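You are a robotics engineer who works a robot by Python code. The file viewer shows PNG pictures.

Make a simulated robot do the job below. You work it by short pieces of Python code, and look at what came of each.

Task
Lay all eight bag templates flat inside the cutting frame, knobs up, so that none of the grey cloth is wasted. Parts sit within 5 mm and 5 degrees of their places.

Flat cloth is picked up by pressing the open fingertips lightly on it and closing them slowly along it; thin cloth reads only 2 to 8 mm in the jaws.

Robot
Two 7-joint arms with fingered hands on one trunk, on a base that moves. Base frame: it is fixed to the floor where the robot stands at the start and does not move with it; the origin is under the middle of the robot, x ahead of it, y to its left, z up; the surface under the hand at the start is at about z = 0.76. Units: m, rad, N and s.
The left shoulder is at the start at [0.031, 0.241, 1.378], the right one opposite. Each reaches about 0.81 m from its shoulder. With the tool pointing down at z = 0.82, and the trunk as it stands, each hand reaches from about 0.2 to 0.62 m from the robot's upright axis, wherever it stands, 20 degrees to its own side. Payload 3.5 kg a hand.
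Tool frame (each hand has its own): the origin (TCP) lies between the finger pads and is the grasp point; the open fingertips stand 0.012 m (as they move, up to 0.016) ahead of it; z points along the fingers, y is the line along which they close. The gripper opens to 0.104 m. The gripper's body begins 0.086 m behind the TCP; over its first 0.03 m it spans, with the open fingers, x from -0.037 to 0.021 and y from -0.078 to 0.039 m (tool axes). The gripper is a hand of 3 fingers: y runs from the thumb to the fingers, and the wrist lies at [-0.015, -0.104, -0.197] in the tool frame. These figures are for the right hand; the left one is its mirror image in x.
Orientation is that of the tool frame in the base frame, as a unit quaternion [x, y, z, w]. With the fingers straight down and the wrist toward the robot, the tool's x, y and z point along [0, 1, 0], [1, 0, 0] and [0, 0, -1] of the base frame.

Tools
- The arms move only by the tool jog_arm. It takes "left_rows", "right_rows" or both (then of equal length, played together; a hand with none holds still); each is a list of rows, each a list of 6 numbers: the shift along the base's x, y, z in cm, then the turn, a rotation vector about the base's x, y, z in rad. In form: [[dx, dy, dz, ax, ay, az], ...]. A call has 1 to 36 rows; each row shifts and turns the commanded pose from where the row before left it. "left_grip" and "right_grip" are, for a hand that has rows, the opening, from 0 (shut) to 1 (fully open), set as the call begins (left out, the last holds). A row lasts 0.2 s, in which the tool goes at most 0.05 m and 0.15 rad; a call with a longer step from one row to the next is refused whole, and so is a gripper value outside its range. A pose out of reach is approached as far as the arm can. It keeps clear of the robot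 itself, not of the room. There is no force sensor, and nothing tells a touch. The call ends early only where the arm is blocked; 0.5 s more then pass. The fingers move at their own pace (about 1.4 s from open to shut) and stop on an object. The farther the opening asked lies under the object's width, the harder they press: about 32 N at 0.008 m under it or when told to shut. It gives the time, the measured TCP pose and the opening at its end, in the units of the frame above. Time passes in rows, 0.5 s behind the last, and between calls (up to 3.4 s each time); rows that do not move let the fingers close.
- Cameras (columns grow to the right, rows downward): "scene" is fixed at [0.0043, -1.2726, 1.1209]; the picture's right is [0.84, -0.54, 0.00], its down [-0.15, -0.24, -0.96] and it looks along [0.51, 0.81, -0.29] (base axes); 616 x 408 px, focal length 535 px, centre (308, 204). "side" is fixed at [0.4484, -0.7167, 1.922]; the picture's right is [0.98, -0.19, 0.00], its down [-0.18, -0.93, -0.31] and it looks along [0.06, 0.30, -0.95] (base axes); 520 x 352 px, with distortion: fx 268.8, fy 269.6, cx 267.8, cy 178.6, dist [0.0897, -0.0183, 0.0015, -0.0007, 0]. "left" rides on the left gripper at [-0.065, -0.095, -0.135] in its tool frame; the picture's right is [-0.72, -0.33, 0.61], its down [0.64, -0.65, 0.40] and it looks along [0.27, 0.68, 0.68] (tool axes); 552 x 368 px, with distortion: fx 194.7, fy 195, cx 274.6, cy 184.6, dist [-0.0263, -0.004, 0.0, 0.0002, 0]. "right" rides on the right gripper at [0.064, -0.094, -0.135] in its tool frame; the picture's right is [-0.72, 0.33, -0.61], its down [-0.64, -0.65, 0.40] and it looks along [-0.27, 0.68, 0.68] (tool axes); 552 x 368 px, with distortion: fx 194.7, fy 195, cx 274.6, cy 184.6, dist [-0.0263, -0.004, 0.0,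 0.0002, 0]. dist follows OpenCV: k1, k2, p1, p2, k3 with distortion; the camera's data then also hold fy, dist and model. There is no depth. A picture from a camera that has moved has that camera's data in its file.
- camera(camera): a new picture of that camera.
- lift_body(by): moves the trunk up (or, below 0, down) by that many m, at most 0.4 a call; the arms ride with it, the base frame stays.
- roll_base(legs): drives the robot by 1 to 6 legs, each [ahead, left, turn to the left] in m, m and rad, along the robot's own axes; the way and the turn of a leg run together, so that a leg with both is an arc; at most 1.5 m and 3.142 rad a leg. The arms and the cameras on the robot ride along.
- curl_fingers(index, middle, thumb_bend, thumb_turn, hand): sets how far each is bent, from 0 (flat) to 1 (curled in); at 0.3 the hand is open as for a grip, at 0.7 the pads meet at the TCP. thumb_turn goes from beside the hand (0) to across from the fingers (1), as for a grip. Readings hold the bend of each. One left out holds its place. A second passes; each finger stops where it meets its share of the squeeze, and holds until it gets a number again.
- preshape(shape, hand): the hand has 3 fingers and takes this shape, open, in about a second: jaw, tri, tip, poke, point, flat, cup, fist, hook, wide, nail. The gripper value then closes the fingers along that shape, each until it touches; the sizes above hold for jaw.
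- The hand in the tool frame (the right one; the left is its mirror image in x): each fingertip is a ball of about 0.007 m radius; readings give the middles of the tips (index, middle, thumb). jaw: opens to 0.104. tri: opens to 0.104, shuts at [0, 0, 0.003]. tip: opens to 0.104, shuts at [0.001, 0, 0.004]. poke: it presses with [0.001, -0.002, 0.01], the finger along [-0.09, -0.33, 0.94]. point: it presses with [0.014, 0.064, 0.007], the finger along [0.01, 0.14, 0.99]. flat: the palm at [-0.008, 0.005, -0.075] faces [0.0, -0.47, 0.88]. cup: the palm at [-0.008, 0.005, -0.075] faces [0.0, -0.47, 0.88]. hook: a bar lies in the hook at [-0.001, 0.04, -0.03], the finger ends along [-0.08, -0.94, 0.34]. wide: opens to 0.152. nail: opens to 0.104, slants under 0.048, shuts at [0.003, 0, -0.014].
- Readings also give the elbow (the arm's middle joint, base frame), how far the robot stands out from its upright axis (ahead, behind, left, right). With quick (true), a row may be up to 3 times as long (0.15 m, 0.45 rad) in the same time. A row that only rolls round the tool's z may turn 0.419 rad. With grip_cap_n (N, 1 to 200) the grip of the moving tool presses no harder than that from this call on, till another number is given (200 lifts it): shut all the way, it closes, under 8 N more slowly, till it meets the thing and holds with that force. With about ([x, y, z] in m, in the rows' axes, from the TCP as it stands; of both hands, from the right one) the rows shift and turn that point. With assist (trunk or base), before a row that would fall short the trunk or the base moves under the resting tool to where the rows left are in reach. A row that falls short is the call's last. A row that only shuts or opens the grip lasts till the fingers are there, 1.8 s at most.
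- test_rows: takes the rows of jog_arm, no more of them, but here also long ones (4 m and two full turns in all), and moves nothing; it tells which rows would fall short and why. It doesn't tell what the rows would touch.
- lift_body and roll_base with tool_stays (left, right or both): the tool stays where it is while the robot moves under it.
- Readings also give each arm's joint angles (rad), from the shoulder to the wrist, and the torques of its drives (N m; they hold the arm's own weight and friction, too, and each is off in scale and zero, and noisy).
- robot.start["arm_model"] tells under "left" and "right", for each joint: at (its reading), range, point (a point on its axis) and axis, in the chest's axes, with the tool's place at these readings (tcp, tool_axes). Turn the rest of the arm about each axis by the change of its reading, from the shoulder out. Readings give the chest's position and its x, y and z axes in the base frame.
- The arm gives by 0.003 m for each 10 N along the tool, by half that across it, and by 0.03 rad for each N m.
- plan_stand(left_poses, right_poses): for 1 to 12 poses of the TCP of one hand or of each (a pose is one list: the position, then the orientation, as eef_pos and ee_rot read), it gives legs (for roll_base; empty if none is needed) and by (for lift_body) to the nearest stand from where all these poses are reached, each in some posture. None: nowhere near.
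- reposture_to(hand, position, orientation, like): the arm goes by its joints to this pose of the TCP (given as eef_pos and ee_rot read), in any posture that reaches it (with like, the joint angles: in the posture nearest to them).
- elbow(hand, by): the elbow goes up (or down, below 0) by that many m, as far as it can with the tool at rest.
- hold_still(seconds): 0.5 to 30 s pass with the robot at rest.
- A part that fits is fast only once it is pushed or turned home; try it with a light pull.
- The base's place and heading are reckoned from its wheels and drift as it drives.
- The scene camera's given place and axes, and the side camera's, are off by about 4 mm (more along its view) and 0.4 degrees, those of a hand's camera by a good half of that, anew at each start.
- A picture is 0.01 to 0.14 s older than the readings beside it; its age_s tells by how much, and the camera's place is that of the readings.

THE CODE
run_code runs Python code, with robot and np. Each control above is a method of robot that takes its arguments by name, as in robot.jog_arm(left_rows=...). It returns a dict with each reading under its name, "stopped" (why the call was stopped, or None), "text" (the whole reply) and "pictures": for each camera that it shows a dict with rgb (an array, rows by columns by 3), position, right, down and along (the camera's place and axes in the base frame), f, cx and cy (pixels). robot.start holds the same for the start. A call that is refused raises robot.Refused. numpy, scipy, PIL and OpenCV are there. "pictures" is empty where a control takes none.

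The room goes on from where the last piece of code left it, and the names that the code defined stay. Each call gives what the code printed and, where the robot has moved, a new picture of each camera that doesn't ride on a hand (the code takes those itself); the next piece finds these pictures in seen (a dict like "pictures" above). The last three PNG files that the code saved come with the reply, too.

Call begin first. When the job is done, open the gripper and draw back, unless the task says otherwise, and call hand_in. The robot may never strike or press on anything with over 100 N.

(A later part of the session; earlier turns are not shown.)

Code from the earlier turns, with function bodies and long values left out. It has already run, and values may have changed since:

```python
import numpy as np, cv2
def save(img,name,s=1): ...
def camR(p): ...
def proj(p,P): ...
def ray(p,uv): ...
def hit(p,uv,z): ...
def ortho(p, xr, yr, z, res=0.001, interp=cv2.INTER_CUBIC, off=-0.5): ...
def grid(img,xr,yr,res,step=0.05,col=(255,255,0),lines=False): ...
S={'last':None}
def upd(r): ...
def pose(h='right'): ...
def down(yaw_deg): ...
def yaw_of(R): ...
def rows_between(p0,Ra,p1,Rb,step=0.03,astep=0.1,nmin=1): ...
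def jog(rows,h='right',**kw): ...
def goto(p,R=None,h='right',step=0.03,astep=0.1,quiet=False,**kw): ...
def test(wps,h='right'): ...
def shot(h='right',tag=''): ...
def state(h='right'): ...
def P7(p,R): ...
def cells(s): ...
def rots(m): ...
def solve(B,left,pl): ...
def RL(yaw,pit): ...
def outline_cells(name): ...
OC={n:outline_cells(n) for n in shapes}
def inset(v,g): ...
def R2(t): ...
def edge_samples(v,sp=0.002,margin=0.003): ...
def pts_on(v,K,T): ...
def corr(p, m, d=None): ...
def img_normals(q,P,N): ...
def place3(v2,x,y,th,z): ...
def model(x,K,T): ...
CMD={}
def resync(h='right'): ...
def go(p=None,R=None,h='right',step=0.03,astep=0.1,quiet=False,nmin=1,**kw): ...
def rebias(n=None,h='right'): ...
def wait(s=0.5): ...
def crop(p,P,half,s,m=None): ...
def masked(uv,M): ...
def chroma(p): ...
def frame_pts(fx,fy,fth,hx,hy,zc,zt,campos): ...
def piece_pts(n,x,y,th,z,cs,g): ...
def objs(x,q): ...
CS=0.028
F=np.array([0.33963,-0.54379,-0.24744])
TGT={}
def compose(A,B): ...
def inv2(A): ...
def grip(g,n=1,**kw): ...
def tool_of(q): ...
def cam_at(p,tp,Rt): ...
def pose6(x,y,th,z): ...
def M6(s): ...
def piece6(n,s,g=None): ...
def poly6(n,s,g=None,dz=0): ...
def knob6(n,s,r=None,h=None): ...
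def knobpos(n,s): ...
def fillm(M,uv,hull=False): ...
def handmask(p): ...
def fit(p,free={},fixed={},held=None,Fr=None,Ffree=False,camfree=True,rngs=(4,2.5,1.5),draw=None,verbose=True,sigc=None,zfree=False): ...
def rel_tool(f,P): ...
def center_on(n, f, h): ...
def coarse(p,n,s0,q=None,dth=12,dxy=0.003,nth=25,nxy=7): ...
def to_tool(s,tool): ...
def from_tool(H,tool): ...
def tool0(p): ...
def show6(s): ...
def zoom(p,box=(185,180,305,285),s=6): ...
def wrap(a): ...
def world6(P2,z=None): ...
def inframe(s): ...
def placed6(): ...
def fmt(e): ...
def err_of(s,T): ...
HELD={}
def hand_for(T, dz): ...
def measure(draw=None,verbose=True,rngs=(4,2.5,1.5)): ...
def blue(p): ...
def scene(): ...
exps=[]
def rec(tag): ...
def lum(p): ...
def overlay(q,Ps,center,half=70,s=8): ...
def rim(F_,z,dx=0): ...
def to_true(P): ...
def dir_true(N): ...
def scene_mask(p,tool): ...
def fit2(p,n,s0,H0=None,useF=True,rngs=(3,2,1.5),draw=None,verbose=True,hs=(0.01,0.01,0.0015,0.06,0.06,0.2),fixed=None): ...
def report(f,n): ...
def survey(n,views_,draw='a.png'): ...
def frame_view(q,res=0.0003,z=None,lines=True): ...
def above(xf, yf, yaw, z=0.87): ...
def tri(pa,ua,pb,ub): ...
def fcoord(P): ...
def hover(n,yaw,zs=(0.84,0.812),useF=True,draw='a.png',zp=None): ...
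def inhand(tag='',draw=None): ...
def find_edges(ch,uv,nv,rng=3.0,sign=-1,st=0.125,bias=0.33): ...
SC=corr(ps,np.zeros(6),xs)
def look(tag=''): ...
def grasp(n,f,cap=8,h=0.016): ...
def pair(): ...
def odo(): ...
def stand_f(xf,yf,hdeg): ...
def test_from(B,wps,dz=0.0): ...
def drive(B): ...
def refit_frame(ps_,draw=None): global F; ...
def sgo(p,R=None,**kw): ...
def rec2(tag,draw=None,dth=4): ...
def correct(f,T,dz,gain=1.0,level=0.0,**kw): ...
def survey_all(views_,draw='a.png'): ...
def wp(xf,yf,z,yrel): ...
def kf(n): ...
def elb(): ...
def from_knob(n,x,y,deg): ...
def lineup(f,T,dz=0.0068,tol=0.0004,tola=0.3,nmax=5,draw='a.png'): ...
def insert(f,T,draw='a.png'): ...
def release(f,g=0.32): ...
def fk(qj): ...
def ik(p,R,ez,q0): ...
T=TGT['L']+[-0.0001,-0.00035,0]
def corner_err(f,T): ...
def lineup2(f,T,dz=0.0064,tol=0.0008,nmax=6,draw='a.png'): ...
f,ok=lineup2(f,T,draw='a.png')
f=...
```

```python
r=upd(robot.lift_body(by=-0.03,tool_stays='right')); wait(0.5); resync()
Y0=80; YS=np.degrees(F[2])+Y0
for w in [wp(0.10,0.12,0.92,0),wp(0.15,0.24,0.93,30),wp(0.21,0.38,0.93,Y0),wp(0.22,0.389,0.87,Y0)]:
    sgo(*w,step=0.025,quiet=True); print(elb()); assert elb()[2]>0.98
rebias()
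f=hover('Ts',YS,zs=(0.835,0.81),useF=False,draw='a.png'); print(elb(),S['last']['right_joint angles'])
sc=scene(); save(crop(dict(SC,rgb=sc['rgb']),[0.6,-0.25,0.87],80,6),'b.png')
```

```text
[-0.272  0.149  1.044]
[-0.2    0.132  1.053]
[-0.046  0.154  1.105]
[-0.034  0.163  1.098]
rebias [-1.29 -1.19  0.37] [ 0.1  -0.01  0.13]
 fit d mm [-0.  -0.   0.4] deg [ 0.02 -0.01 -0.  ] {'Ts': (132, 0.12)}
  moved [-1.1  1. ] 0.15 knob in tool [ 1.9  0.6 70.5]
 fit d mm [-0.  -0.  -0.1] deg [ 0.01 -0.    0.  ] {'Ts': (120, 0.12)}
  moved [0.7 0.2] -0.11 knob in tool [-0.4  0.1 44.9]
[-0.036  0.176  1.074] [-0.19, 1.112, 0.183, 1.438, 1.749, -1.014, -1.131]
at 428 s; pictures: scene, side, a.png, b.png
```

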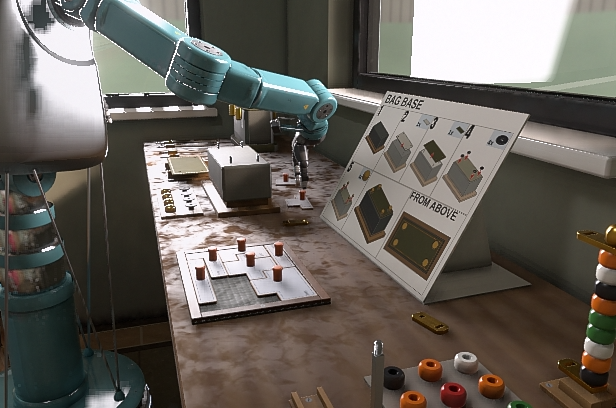

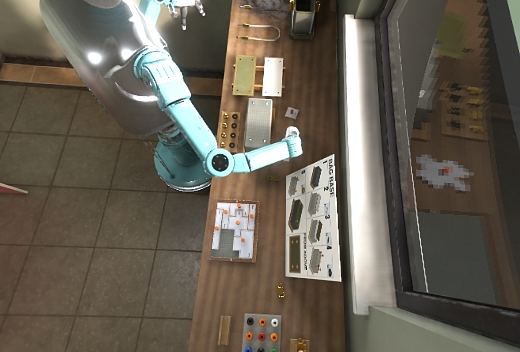

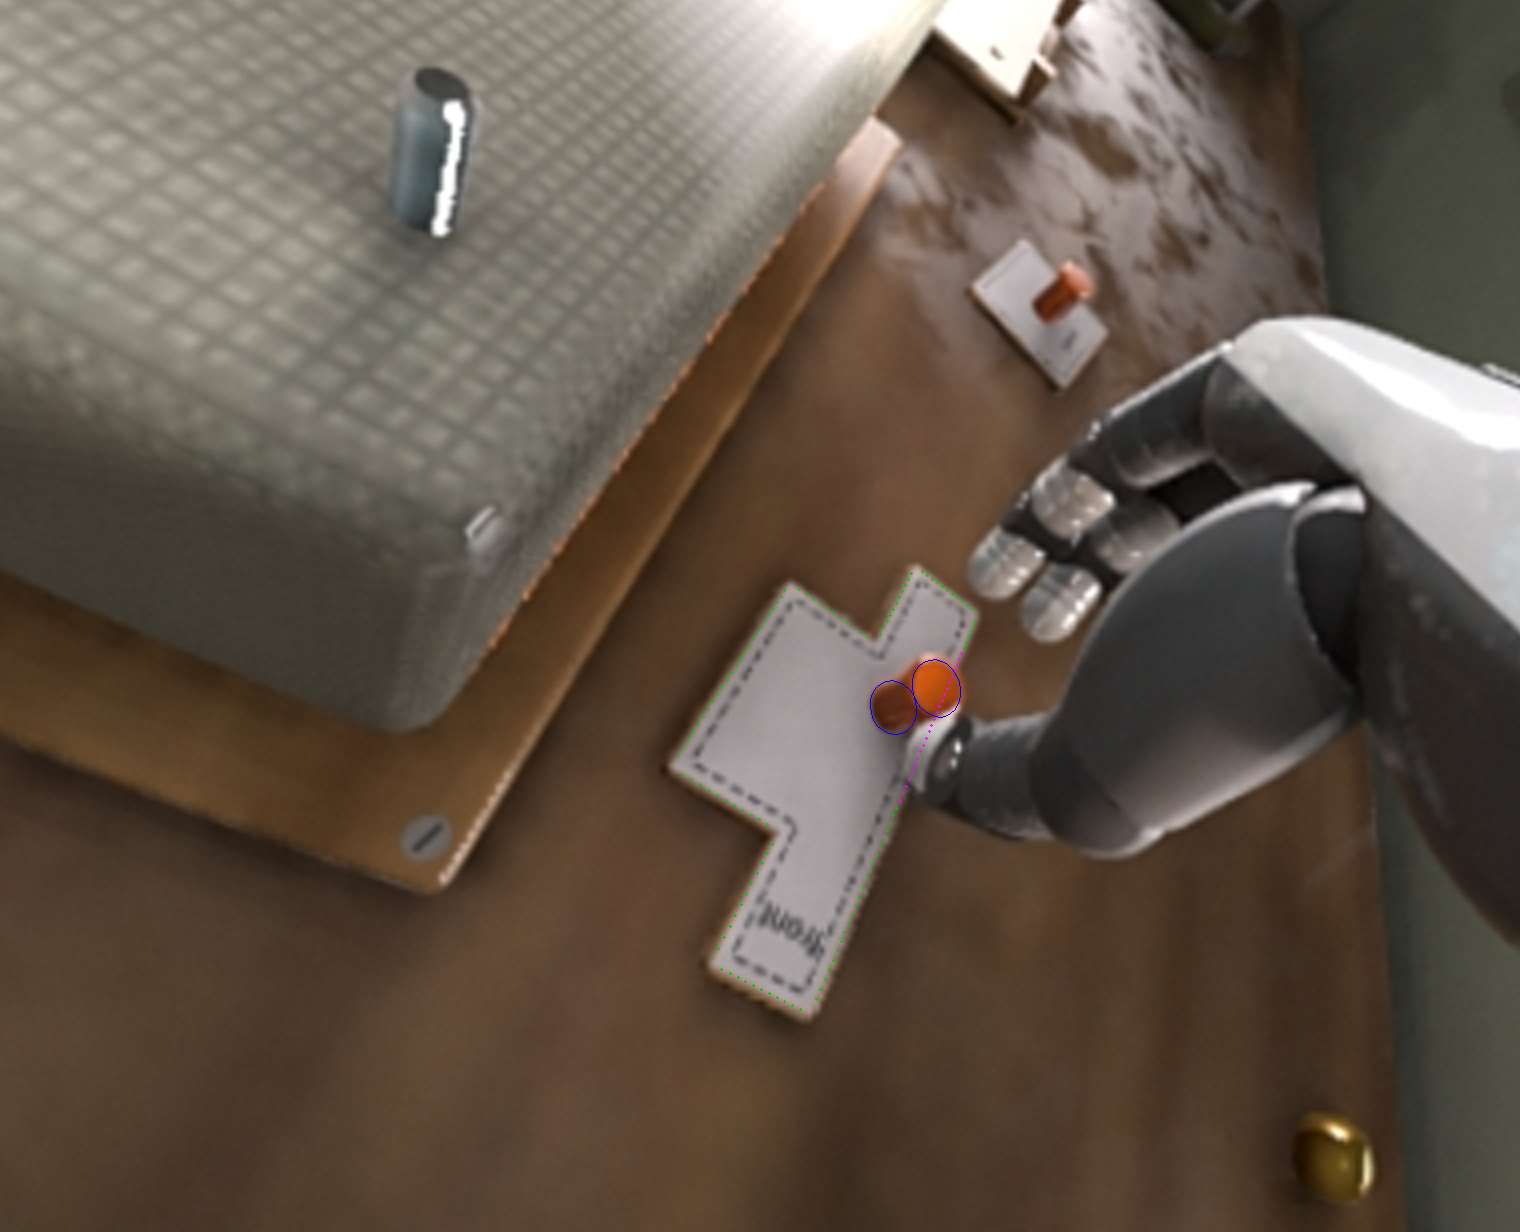

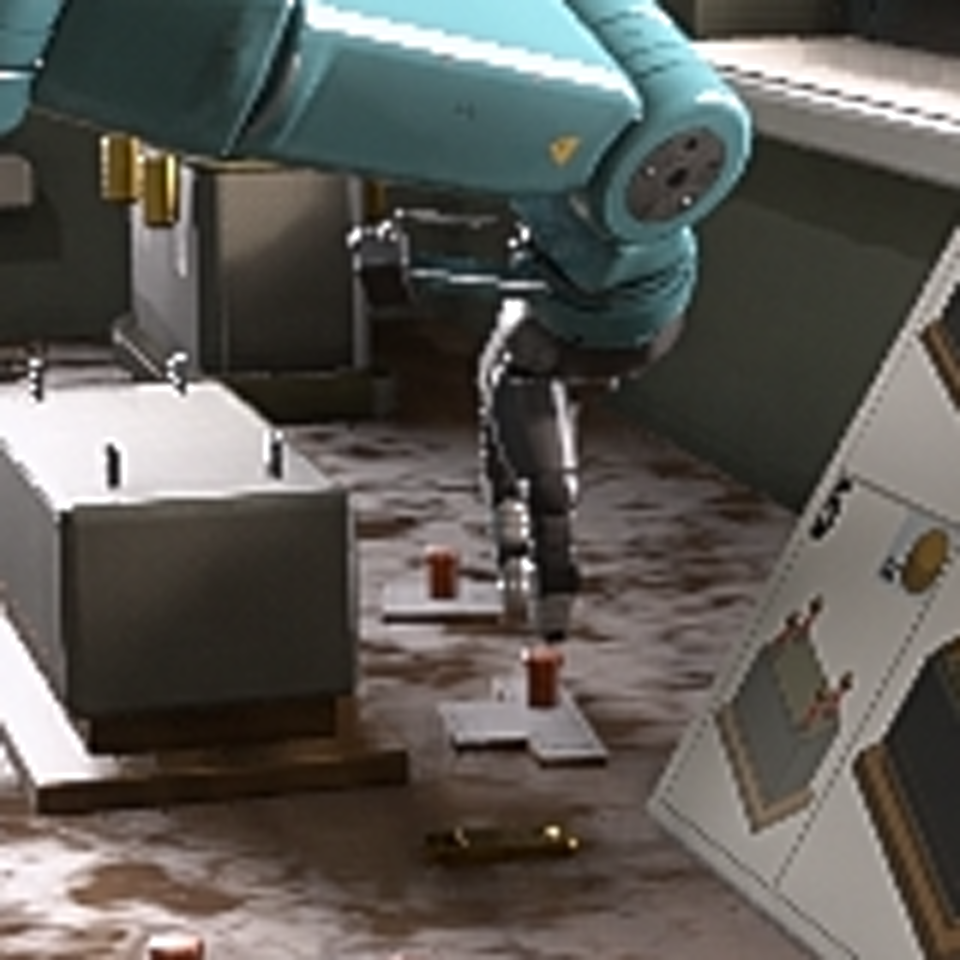

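```python
f=grasp('Ts',f,cap=9)
go(CMD['right'][0]+[0,0,0.015],step=0.005,quiet=True); f=inhand('lift'); HELD['H0']=HELD['H']; wait(1); f=inhand('w')
save(pair(),'a.png')
```

```text
fit d mm [-0.  -0.   0.3] deg [ 0.01  0.   -0.  ] {'Ts': (98, 0.13)}
  rest [-0.7 -0.   0.2]
grip 0.0042 [[0.0054, 0.0099, 0.0052], [-0.0116, 0.0061, 0.0041], [-0.0012, -0.0168, 0.0031]] [0.67, 0.7, 0.66, 1.0]
 fit d mm [-0.  -0.   0.1] deg [0.02 0.01 0.  ] {'Ts': (103, 0.12)}
  closed xyz [ 631.8 -225.6  765. ] tilt [0. 0.] yaw -14.19 turned 7.0 yaw in hand -80.59 [-0.3 -0.2 15.5]
 fit d mm [0. 0. 0.] deg [0.03 0.01 0.  ] {'Ts': (102, 0.16)}
   lift tilt [-1.01 -0.31] yaw in hand -80.99 [-0.3 -0.4 15.6] width 0.0047
 fit d mm [0.  0.  0.1] deg [ 0.01  0.   -0.  ] {'Ts': (104, 0.11)}
   w tilt [-1.27 -0.33] yaw in hand -82.56 [ 0.  -0.6 15.8] width 0.0048
at 435 s; pictures: scene, side, a.png
```

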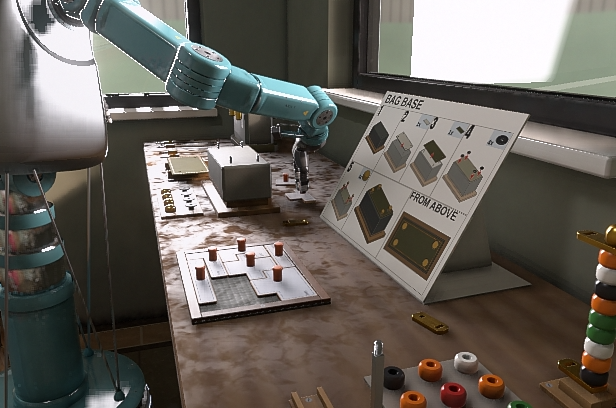

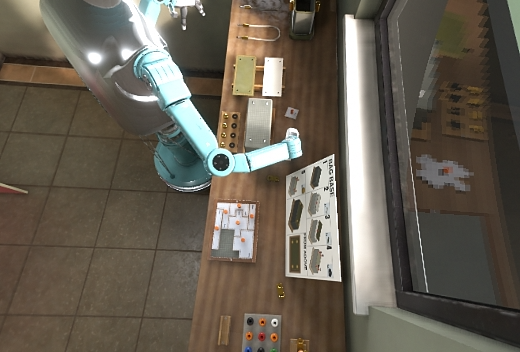

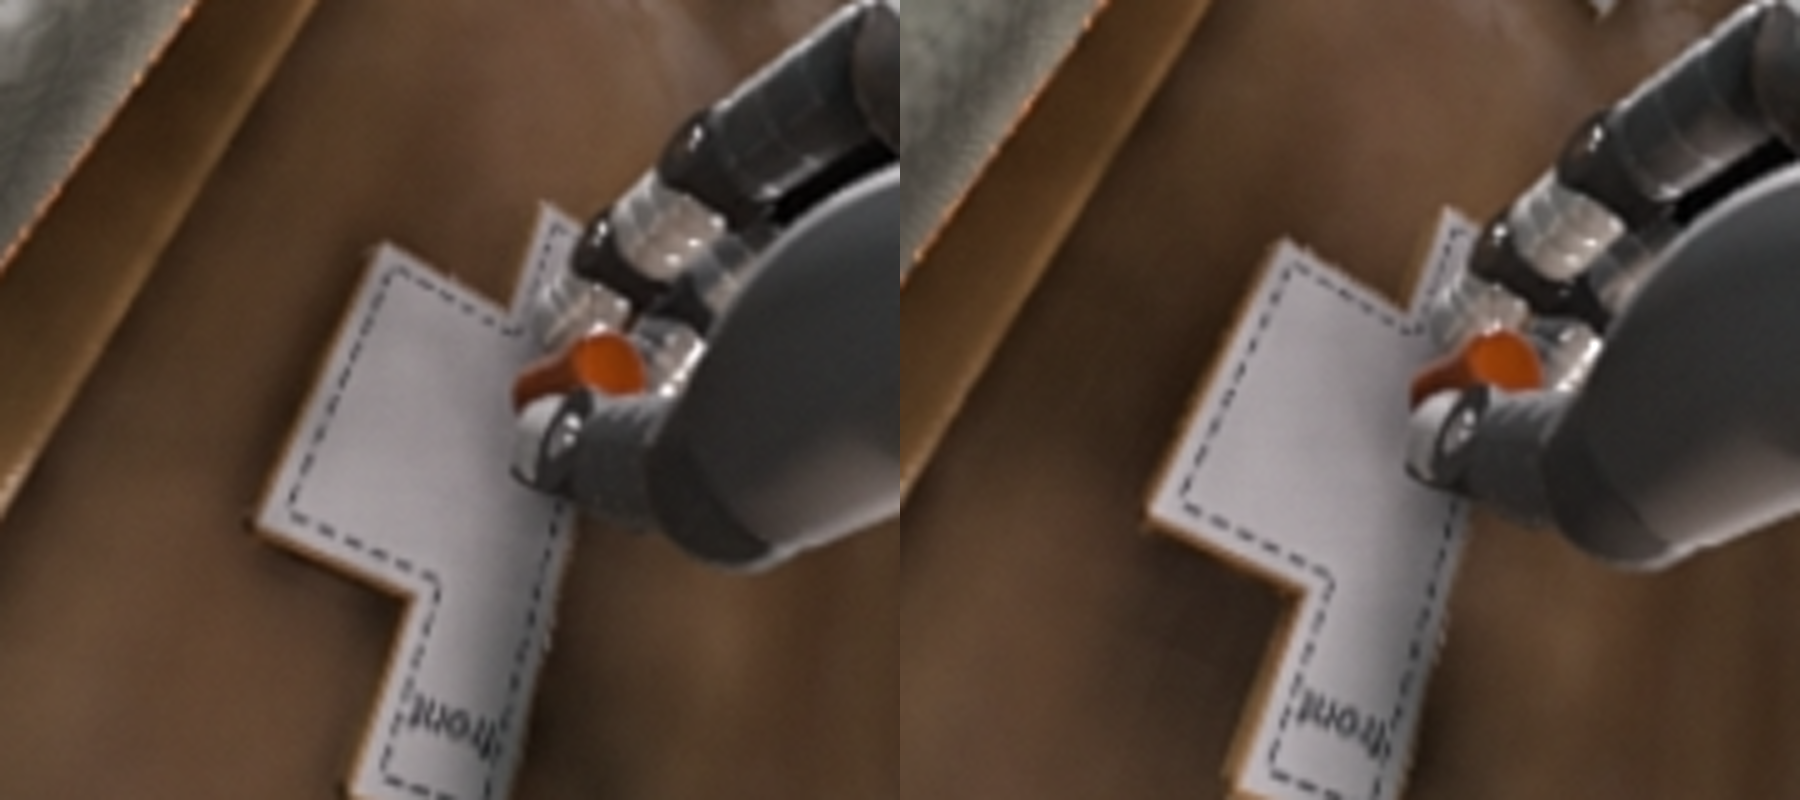

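```python
HELD['H0']=HELD['H']
T=TGT['Ts']+[0.0003,-0.00065,0]
tp,R=hand_for(T,0.04); print(tp,yaw_of(R))
wps=[wp(0.222,0.389,0.93,Y0),wp(0.13,0.22,0.93,30),wp(0.03,0.0,0.87,-5),(tp,R),(tp-[0,0,0.042],R)]
t=test(wps); print(t); assert t.startswith('every')
for w in wps[:-1]: sgo(*w,step=0.02,astep=0.07,quiet=True); print(elb(),S['last']['right_grip_width'],S['last']['right_joint angles'])
f=rec2('Ts 40',dth=12)
correct(f,T,0.012,step=0.008,level=0.6); f=rec2('Ts 12',draw='a.png')
```

```text
[ 0.30630425 -0.6345027   0.8253086 ] -21.211995684312566
every row is in reach
right fingertips at the last pose, as now bent (base frame): [[0.317, -0.631, 0.779], [0.309, -0.646, 0.781], [0.295, -0.63, 0.781]]
[-0.029  0.158  1.119] 0.005 [-0.389, 1.223, 0.59, 1.618, 1.777, -1.213, -0.92]
[-0.224  0.134  1.051] 0.005 [-0.78, 0.562, 1.279, 2.042, 1.323, -1.283, -0.349]
[-0.3    0.158  1.047] 0.0035 [-0.836, 0.297, 1.503, 1.621, 1.29, -1.133, -0.506]
[-0.26   0.138  1.055] 0.0048 [-0.815, 0.443, 1.581, 1.037, 1.45, -1.108, -0.958]
Ts 40 cmd z 0.8253 tool z 0.8273  Ts err (-1.04, -1.78 mm, -0.03 deg) seat 42.2 tilt(frame axes) [-0.7   1.96] yaw in hand -82.78 knob in tool [-0.7 -1.1 15.6]
Ts 12 cmd z 0.7953 tool z 0.7967  Ts err (0.19, -0.64 mm, 0.03 deg) seat 11.6 tilt(frame axes) [-0.16  0.84] yaw in hand -82.67 knob in tool [-0.7 -1.1 15.6]
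at 447 s; pictures: scene, side, a.png
```

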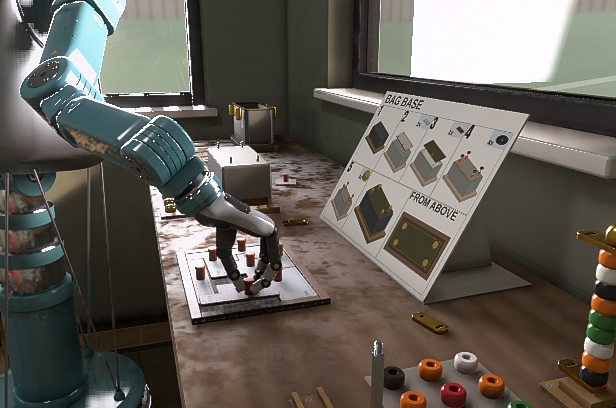

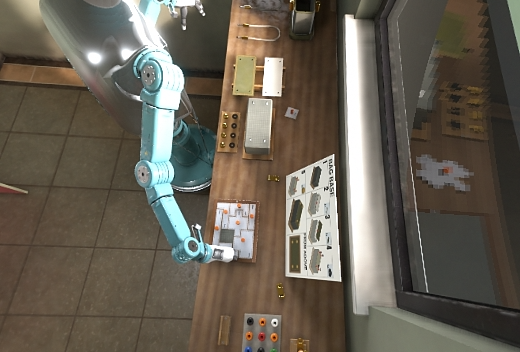

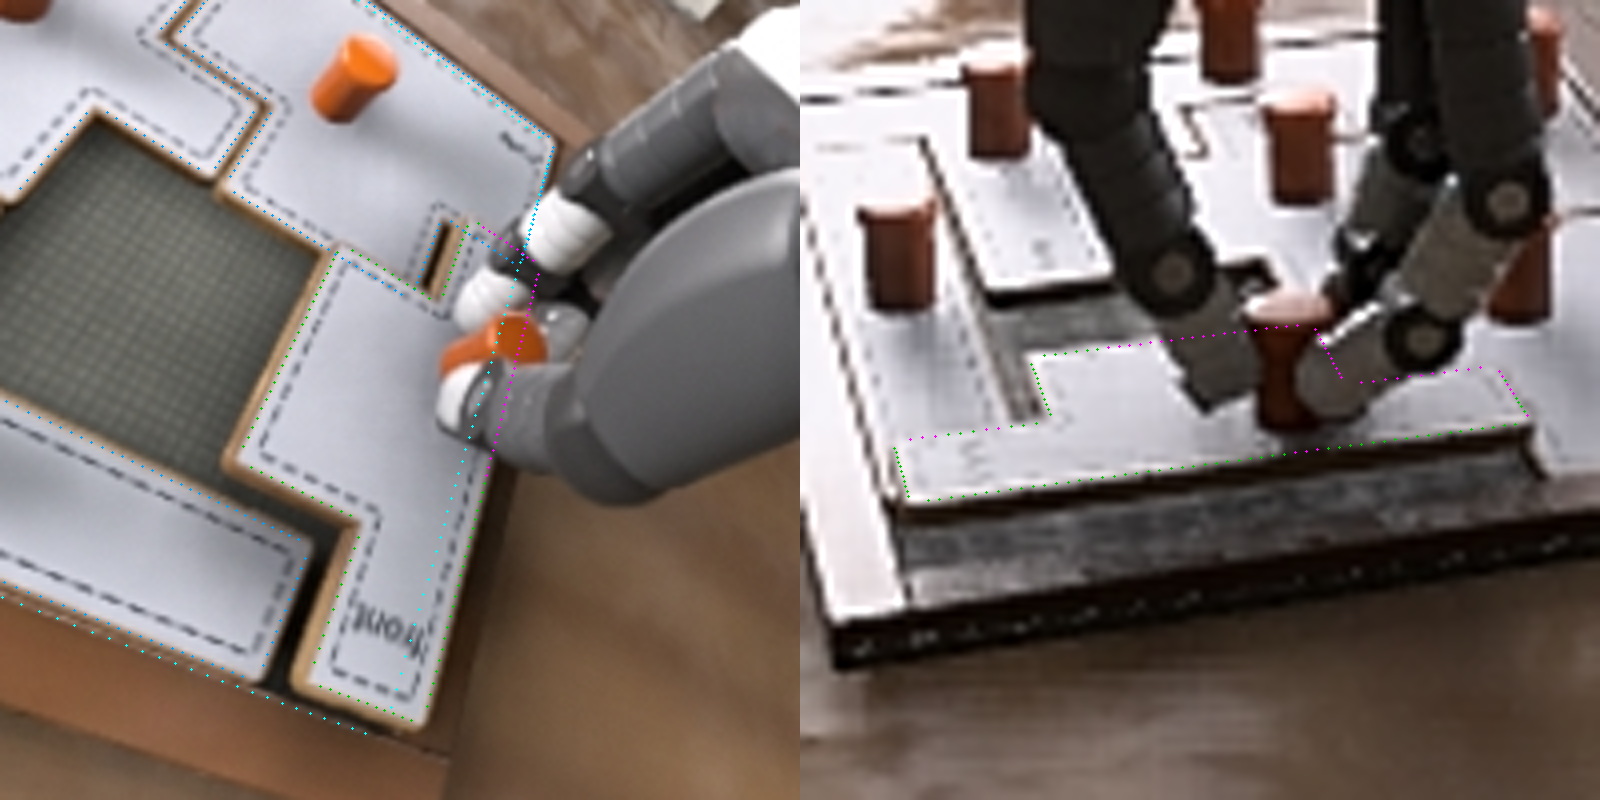

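```python
f,ok=lineup2(f,T,tol=0.0007,draw='a.png'); print(ok)
if ok: f=insert(f,T,draw='a.png')
```

```text
Ts line cmd z 0.7901 tool z 0.7922  Ts err (-0.08, -0.84 mm, 0.03 deg) seat 7.0 tilt(frame axes) [-0.27  0.91] yaw in hand -82.70 knob in tool [-0.7 -1.2 15.7]
   corner 0.40 mm
True
Ts 2.5 cmd z 0.7857 tool z 0.7871  Ts err (0.89, -1.04 mm, -0.54 deg) seat 1.6 tilt(frame axes) [-0.71  0.26] yaw in hand -83.23 knob in tool [-0.6 -1.  15.7]
Ts 0 cmd z 0.7837 tool z 0.7853  Ts err (0.67, -3.40 mm, -0.29 deg) seat -6.3 tilt(frame axes) [-2.01 -0.1 ] yaw in hand -82.99 knob in tool [-3.1  0.  21.4]
at 450 s; pictures: scene, side, a.png
```

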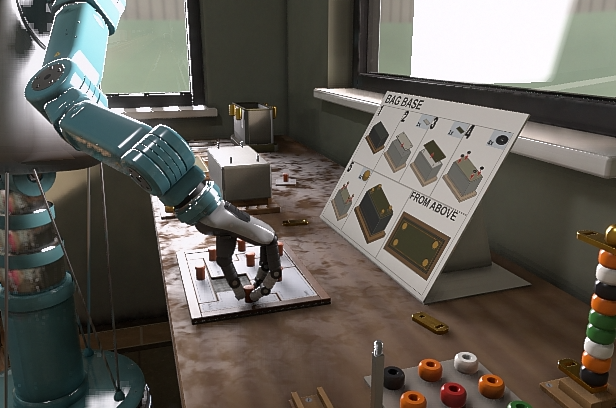

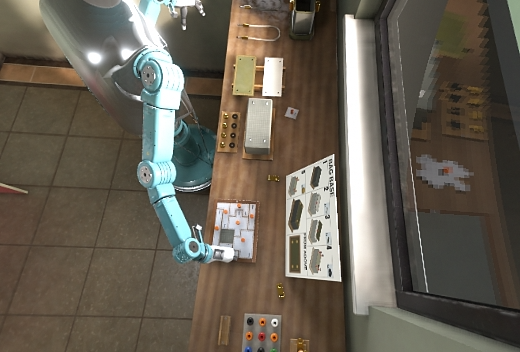

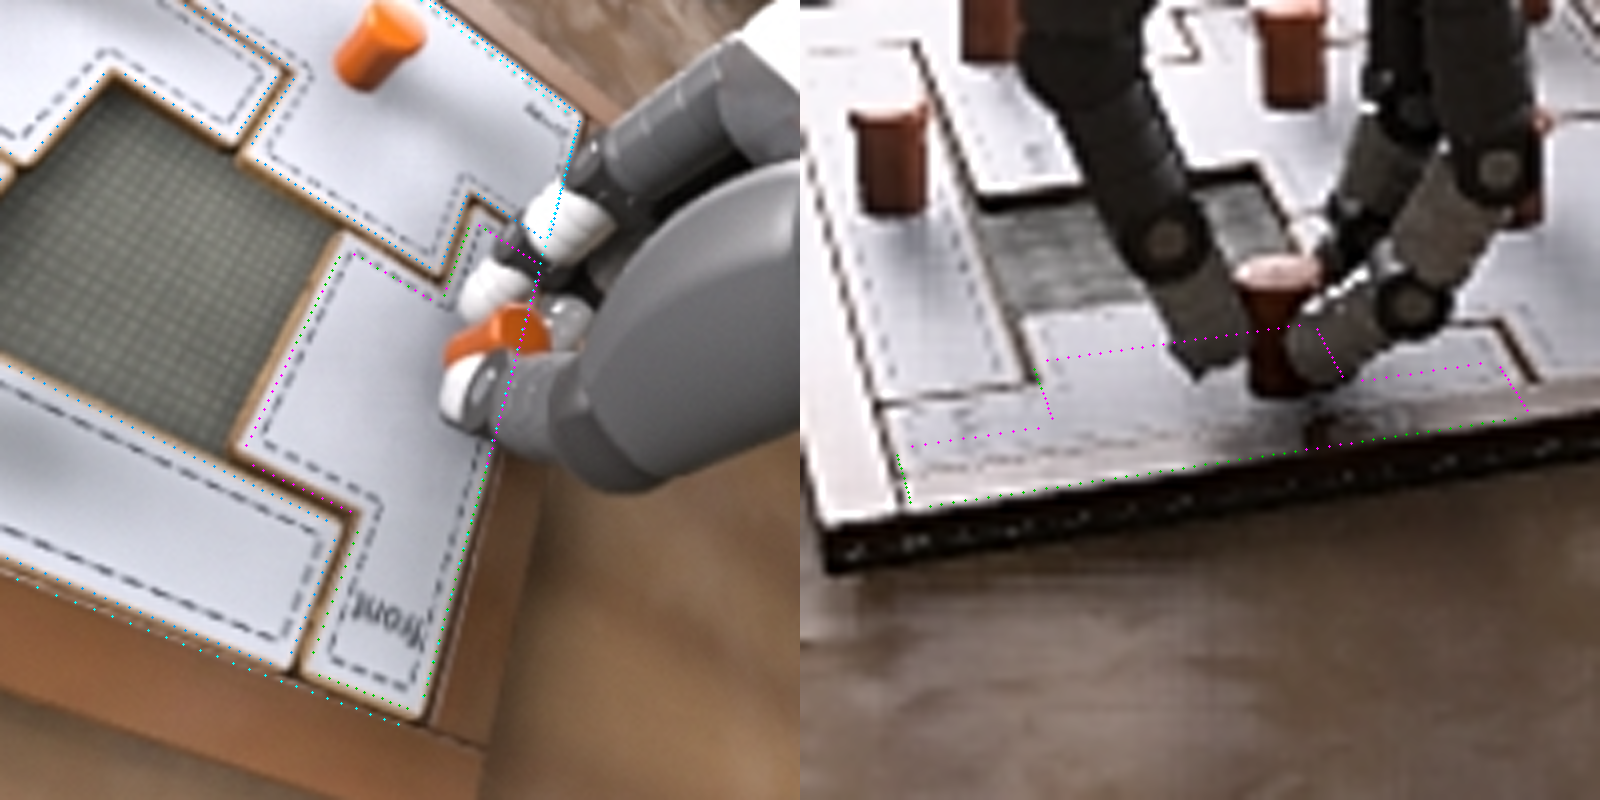

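```python
p=exps[-1]; f=fit(p,free={'Ts':world6(T)},fixed=placed6(),Fr=F,rngs=(2,1.5)); print(fmt(err_of(f['O']['Ts'],TGT['Ts'])),np.round(rel_tool(f,knobpos('Ts',f['O']['Ts']))*1000,1))
assert abs(rel_tool(f,knobpos('Ts',f['O']['Ts']))[2]-0.0156)<0.0012
release(f)
survey_all([above(-0.05,0.0,-15,0.89),above(-0.04,0.02,-50,0.90)],draw='a.png'); print(elb(),S['last']['right_joint angles'])
for y0 in (-35,-20):
    y1=y0+16.4
    print(y0,test([wp(0.10,0.15,0.93,0),wp(0.20,0.38,0.94,0),wp(0.231,0.571,0.93,y0),wp(0.231,0.571,0.777,y0),wp(0.231,0.571,0.93,y0),wp(0.20,0.38,0.94,0),wp(0.10,0.15,0.93,0),wp(*kf('O'),0.85,y1),wp(*kf('O'),0.782,y1)]).split('\n')[0])
```

```text
fit d mm [-1.8 -0.3  1.2] deg [ 0.01 -0.16  0.02] {'I4': (116, 0.09), 'I6': (129, 0.46), 'cross': (160, 0.2), 'U': (105, 0.22), 'Tb': (137, 0.13), 'L': (74, 0.17), 'Ts': (104, 0.1), 'F': (34, 0.21)}
(0.02, -0.66 mm, -0.61 deg) [-0.5 -0.9 15.7]
grip 0.0315 [[0.0071, 0.0246, 0.0044], [-0.0119, 0.0241, 0.0034], [0.0003, -0.0249, 0.0035]] [0.57, 0.57, 0.58, 1.0]
 fit d mm [0. 0. 0.] deg [0. 0. 0.] {'I4': (116, 0.08), 'I6': (141, 0.27), 'cross': (160, 0.17), 'U': (132, 0.12), 'Tb': (153, 0.12), 'L': (103, 0.24), 'Ts': (112, 0.12)}
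    {'I4': '(0.51, 0.74 mm, 0.25 deg)', 'I6': '(-0.75, -0.35 mm, -0.22 deg)', 'cross': '(0.41, -0.52 mm, 0.18 deg)', 'U': '(-0.10, 0.12 mm, 0.48 deg)', 'Tb': '(0.44, -0.47 mm, 0.53 deg)', 'L': '(0.69, -0.07 mm, 0.78 deg)', 'Ts': '(0.06, -0.62 mm, -0.41 deg)'}
 fit d mm [0. 0. 0.] deg [0. 0. 0.] {'I4': (110, 0.14), 'I6': (171, 0.16), 'cross': (158, 0.17), 'U': (95, 0.15), 'Tb': (172, 0.12), 'L': (95, 0.13), 'Ts': (133, 0.14)}
    {'I4': '(0.53, 0.60 mm, 0.18 deg)', 'I6': '(-0.60, 0.16 mm, -0.12 deg)', 'cross': '(0.44, -0.97 mm, 0.22 deg)', 'U': '(-0.09, 0.33 mm, 0.39 deg)', 'Tb': '(0.49, -0.41 mm, 0.65 deg)', 'L': '(0.56, -0.06 mm, 0.58 deg)', 'Ts': '(-0.20, -0.56 mm, -0.47 deg)'}
{'I4': '(0.52, 0.67 mm, 0.22 deg)', 'I6': '(-0.67, -0.09 mm, -0.17 deg)', 'cross': '(0.43, -0.75 mm, 0.20 deg)', 'U': '(-0.09, 0.23 mm, 0.43 deg)', 'Tb': '(0.46, -0.44 mm, 0.59 deg)', 'L': '(0.63, -0.06 mm, 0.68 deg)', 'Ts': '(-0.07, -0.59 mm, -0.44 deg)'}
[-0.298  0.15   1.056] [-0.864, 0.318, 1.63, 1.541, 1.018, -1.129, -0.026]
-35 every row is in reach
-20 every row is in reach
at 458 s; pictures: scene, side, a.png
```

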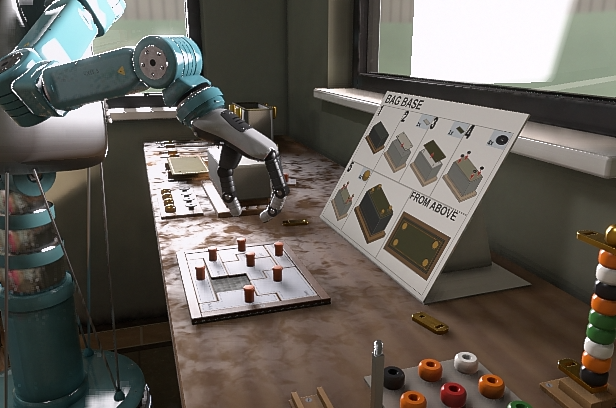

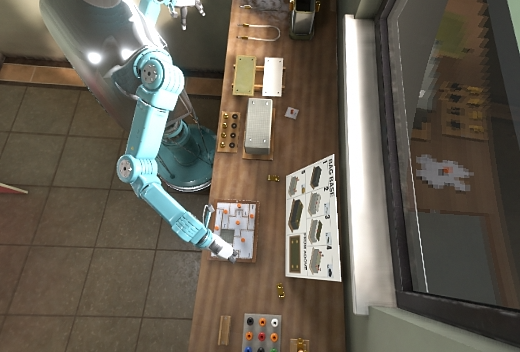

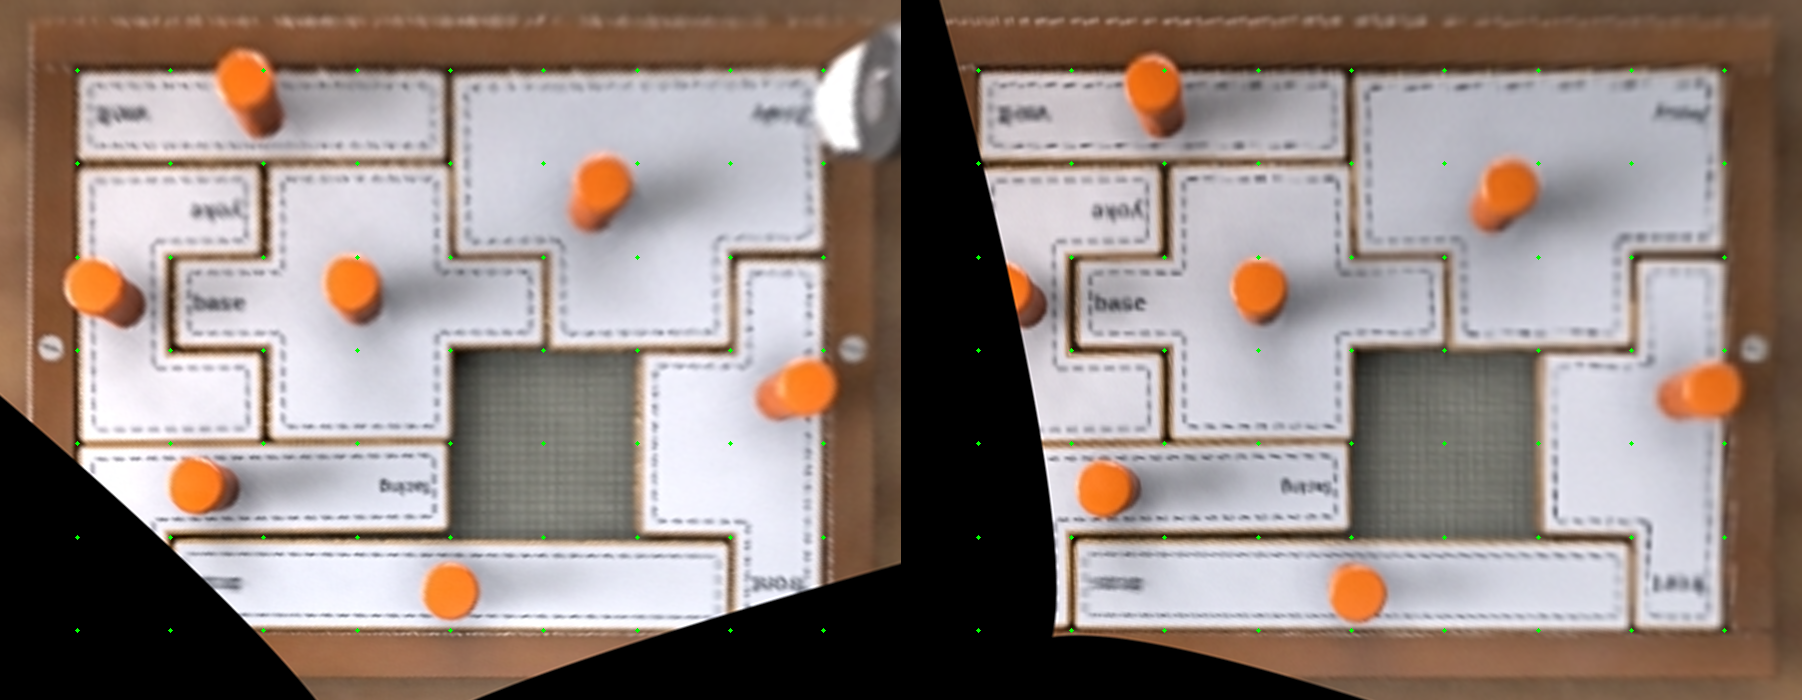

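```python
Y0=-15; YO=np.degrees(F[2])+Y0
for w in [wp(0.10,0.15,0.93,0),wp(0.20,0.38,0.94,0),wp(0.231,0.571,0.93,Y0),wp(0.231,0.571,0.87,Y0)]:
    sgo(*w,step=0.025,quiet=True); print(elb(),S['last']['right_joint angles'])
    if elb()[2]<1.0: print('elbow low'); break
sc=scene(); save(crop(dict(SC,rgb=sc['rgb']),[0.55,-0.15,0.92],100,5),'b.png')
```

```text
[-0.271  0.152  1.042] [-0.801, 0.391, 1.377, 2.126, 1.056, -1.286, 0.042]
[-0.078  0.171  1.045] [-0.325, 0.922, 0.613, 2.241, 0.621, -1.552, 0.846]
[0.033 0.346 1.021] [0.684, 0.702, -0.422, 1.885, 0.23, -1.932, 1.265]
[0.018 0.334 1.005] [0.578, 0.696, -0.459, 1.817, 0.182, -1.775, 1.328]
at 467 s; pictures: scene, side, b.png
```

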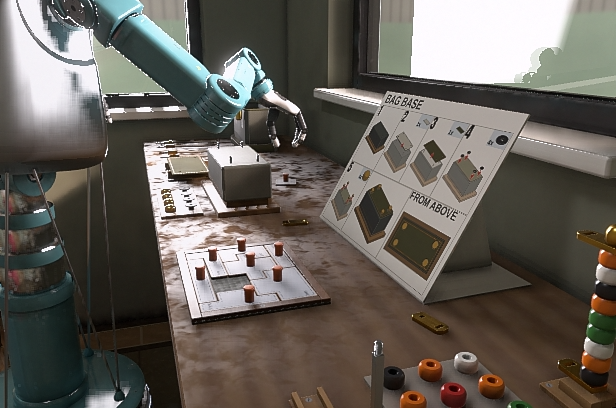

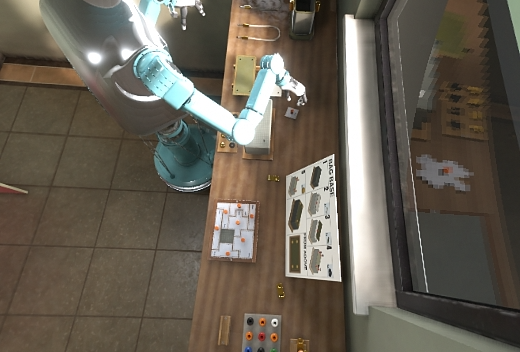

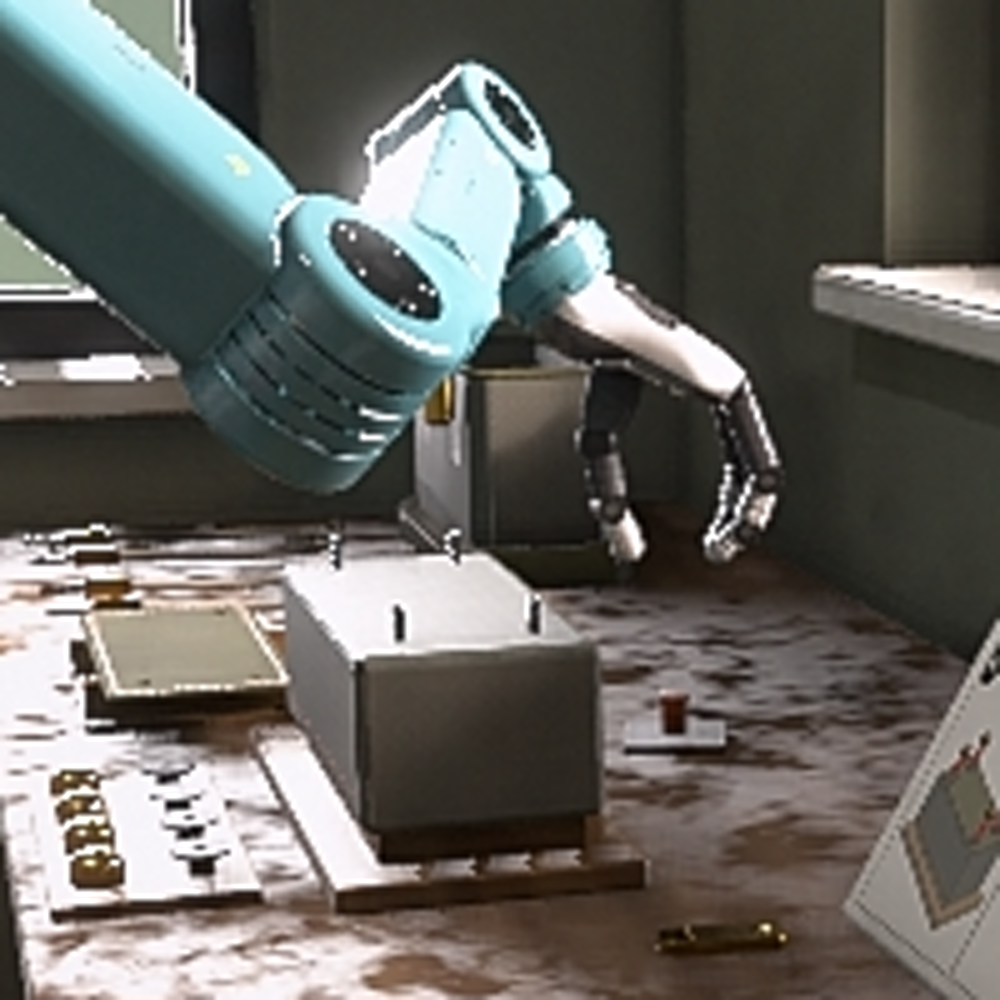

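```python
r=upd(robot.elbow(hand='right',by=0.05)); print(elb(),r['right_joint angles'],pose()[0]-CMD['right'][0])
assert elb()[2]>1.04
f=hover('O',YO,zs=(0.835,),useF=False,draw=None); print(elb()); assert elb()[2]>1.02
f=hover('O',YO,zs=(0.81,),useF=False,draw='a.png'); print(elb(),S['last']['right_joint angles'])
sc=scene(); save(crop(dict(SC,rgb=sc['rgb']),[0.55,-0.15,0.92],100,5),'b.png')
```

```text
[0.051 0.316 1.051] [0.763, 0.88, -0.785, 1.817, 0.391, -1.707, 1.564] [-0.00057062  0.00031493  0.0016    ]
 fit d mm [-0.   0.   0.4] deg [-0.01 -0.01  0.  ] {'O': (81, 0.09)}
  moved [ 0.6 -0.2] -0.15 knob in tool [ 0.9  1.2 70.4]
[0.041 0.315 1.04 ]
 fit d mm [-0.  -0.   0.5] deg [-0.01 -0.01 -0.  ] {'O': (75, 0.09)}
  moved [0.6 0.3] 0.12 knob in tool [ 0.7 -0.4 45.7]
[0.038 0.319 1.035] [0.703, 0.84, -0.85, 1.696, 0.319, -1.562, 1.616]
at 471 s; pictures: scene, side, a.png, b.png
```

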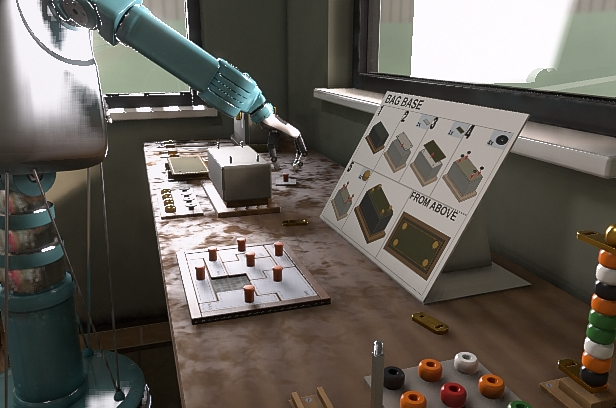

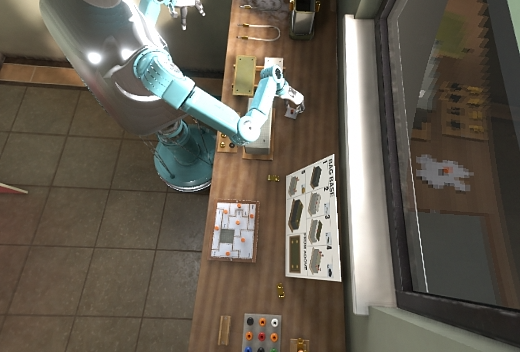

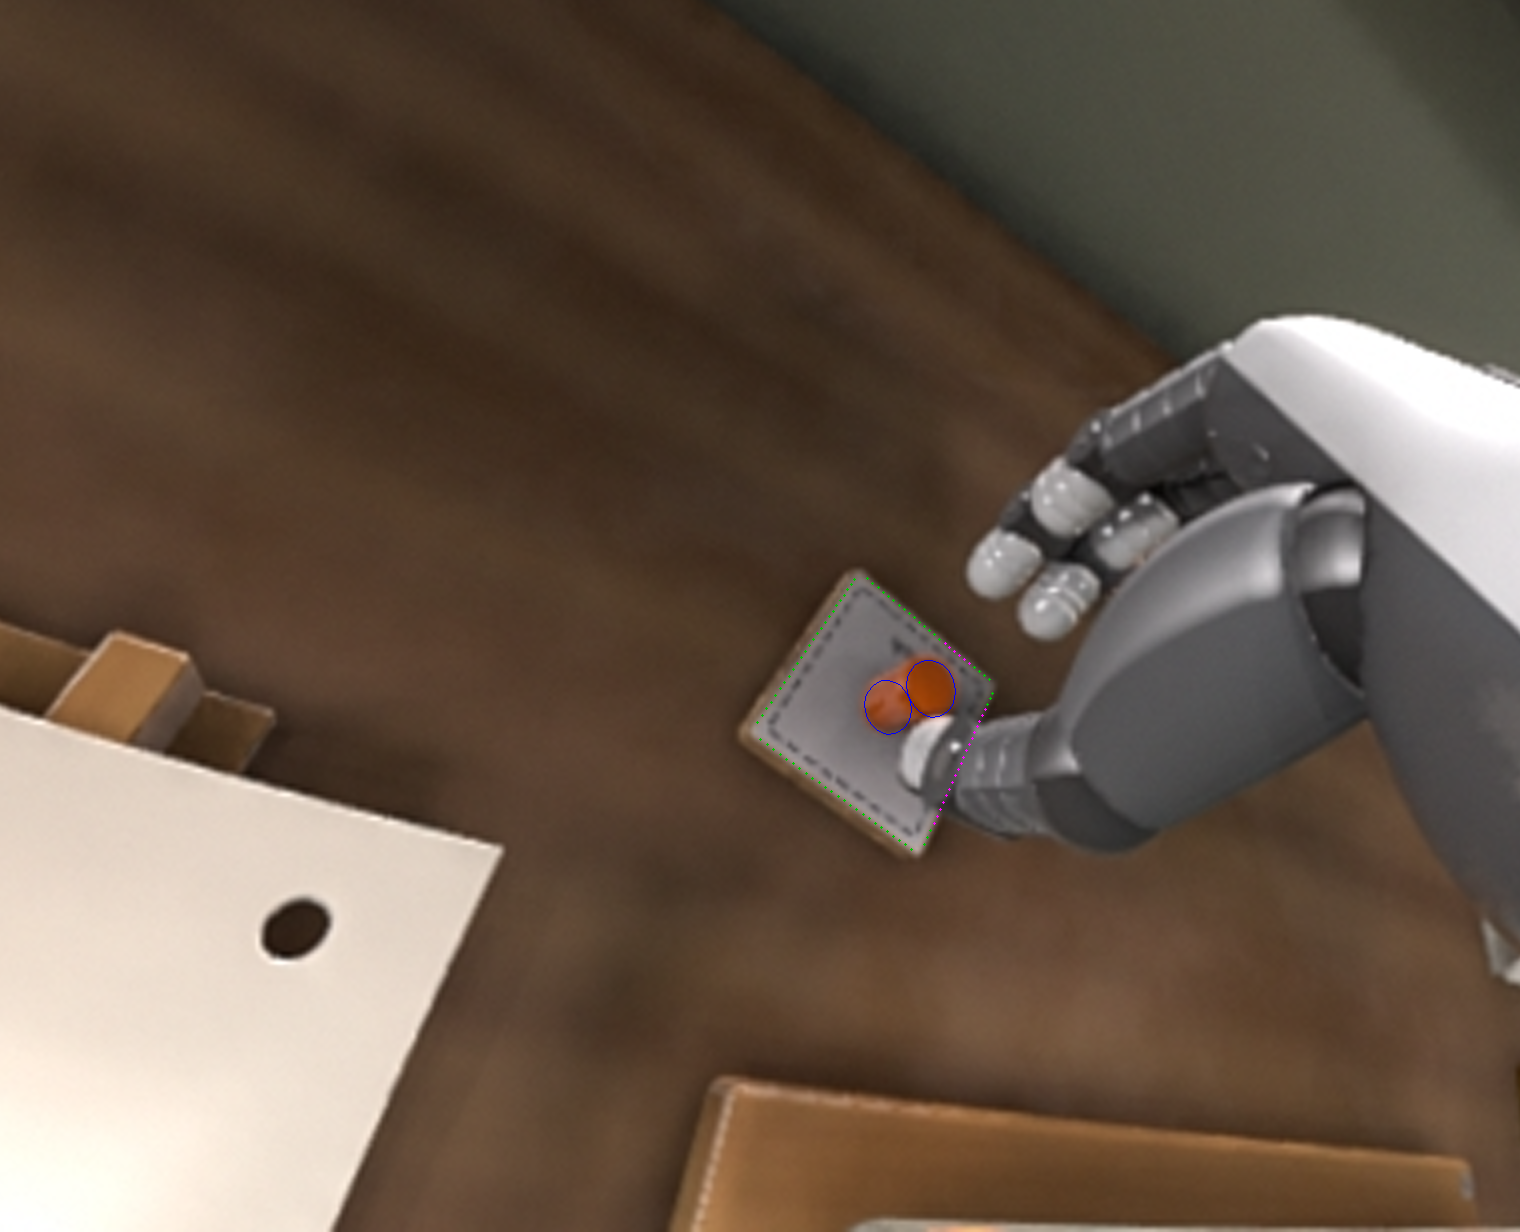

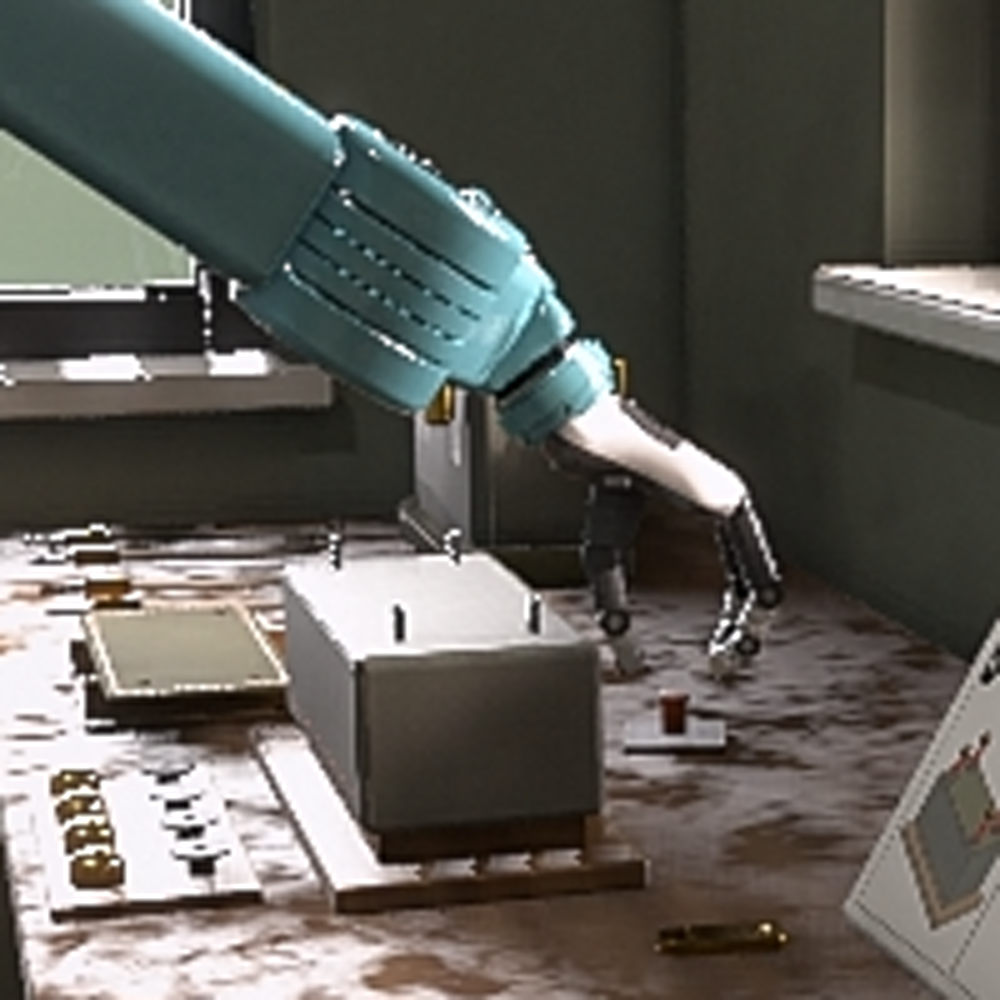

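```python
f=grasp('O',f,cap=9)
go(CMD['right'][0]+[0,0,0.015],step=0.005,quiet=True); f=inhand('lift'); HELD['H0']=HELD['H']; wait(1); f=inhand('w')
save(pair(),'a.png')
```

```text
fit d mm [-0.   0.   0.1] deg [-0. -0. -0.] {'O': (38, 0.07)}
  rest [-0.  -0.5 -0.1]
grip 0.0063 [[0.006, 0.0077, 0.0045], [-0.0109, 0.0065, 0.0037], [0.0003, -0.0151, 0.0029]] [0.69, 0.7, 0.64, 1.0]
 fit d mm [-0.   0.   0.1] deg [ 0. -0.  0.] {'O': (58, 0.08)}
  closed xyz [702.  -43.8 765. ] tilt [0. 0.] yaw -28.53 turned 1.7 yaw in hand 0.58 [-2.2  0.2 15.9]
 fit d mm [0.  0.  0.2] deg [ 0.   -0.01  0.  ] {'O': (57, 0.09)}
   lift tilt [-0.23  0.22] yaw in hand 0.22 [-2.4  0.1 16.1] width 0.003
 fit d mm [0.  0.  0.1] deg [ 0.   -0.01  0.  ] {'O': (57, 0.1)}
   w tilt [-0.39  0.59] yaw in hand 1.77 [-2.8  0.3 16.3] width 0.0039
at 478 s; pictures: scene, side, a.png
```

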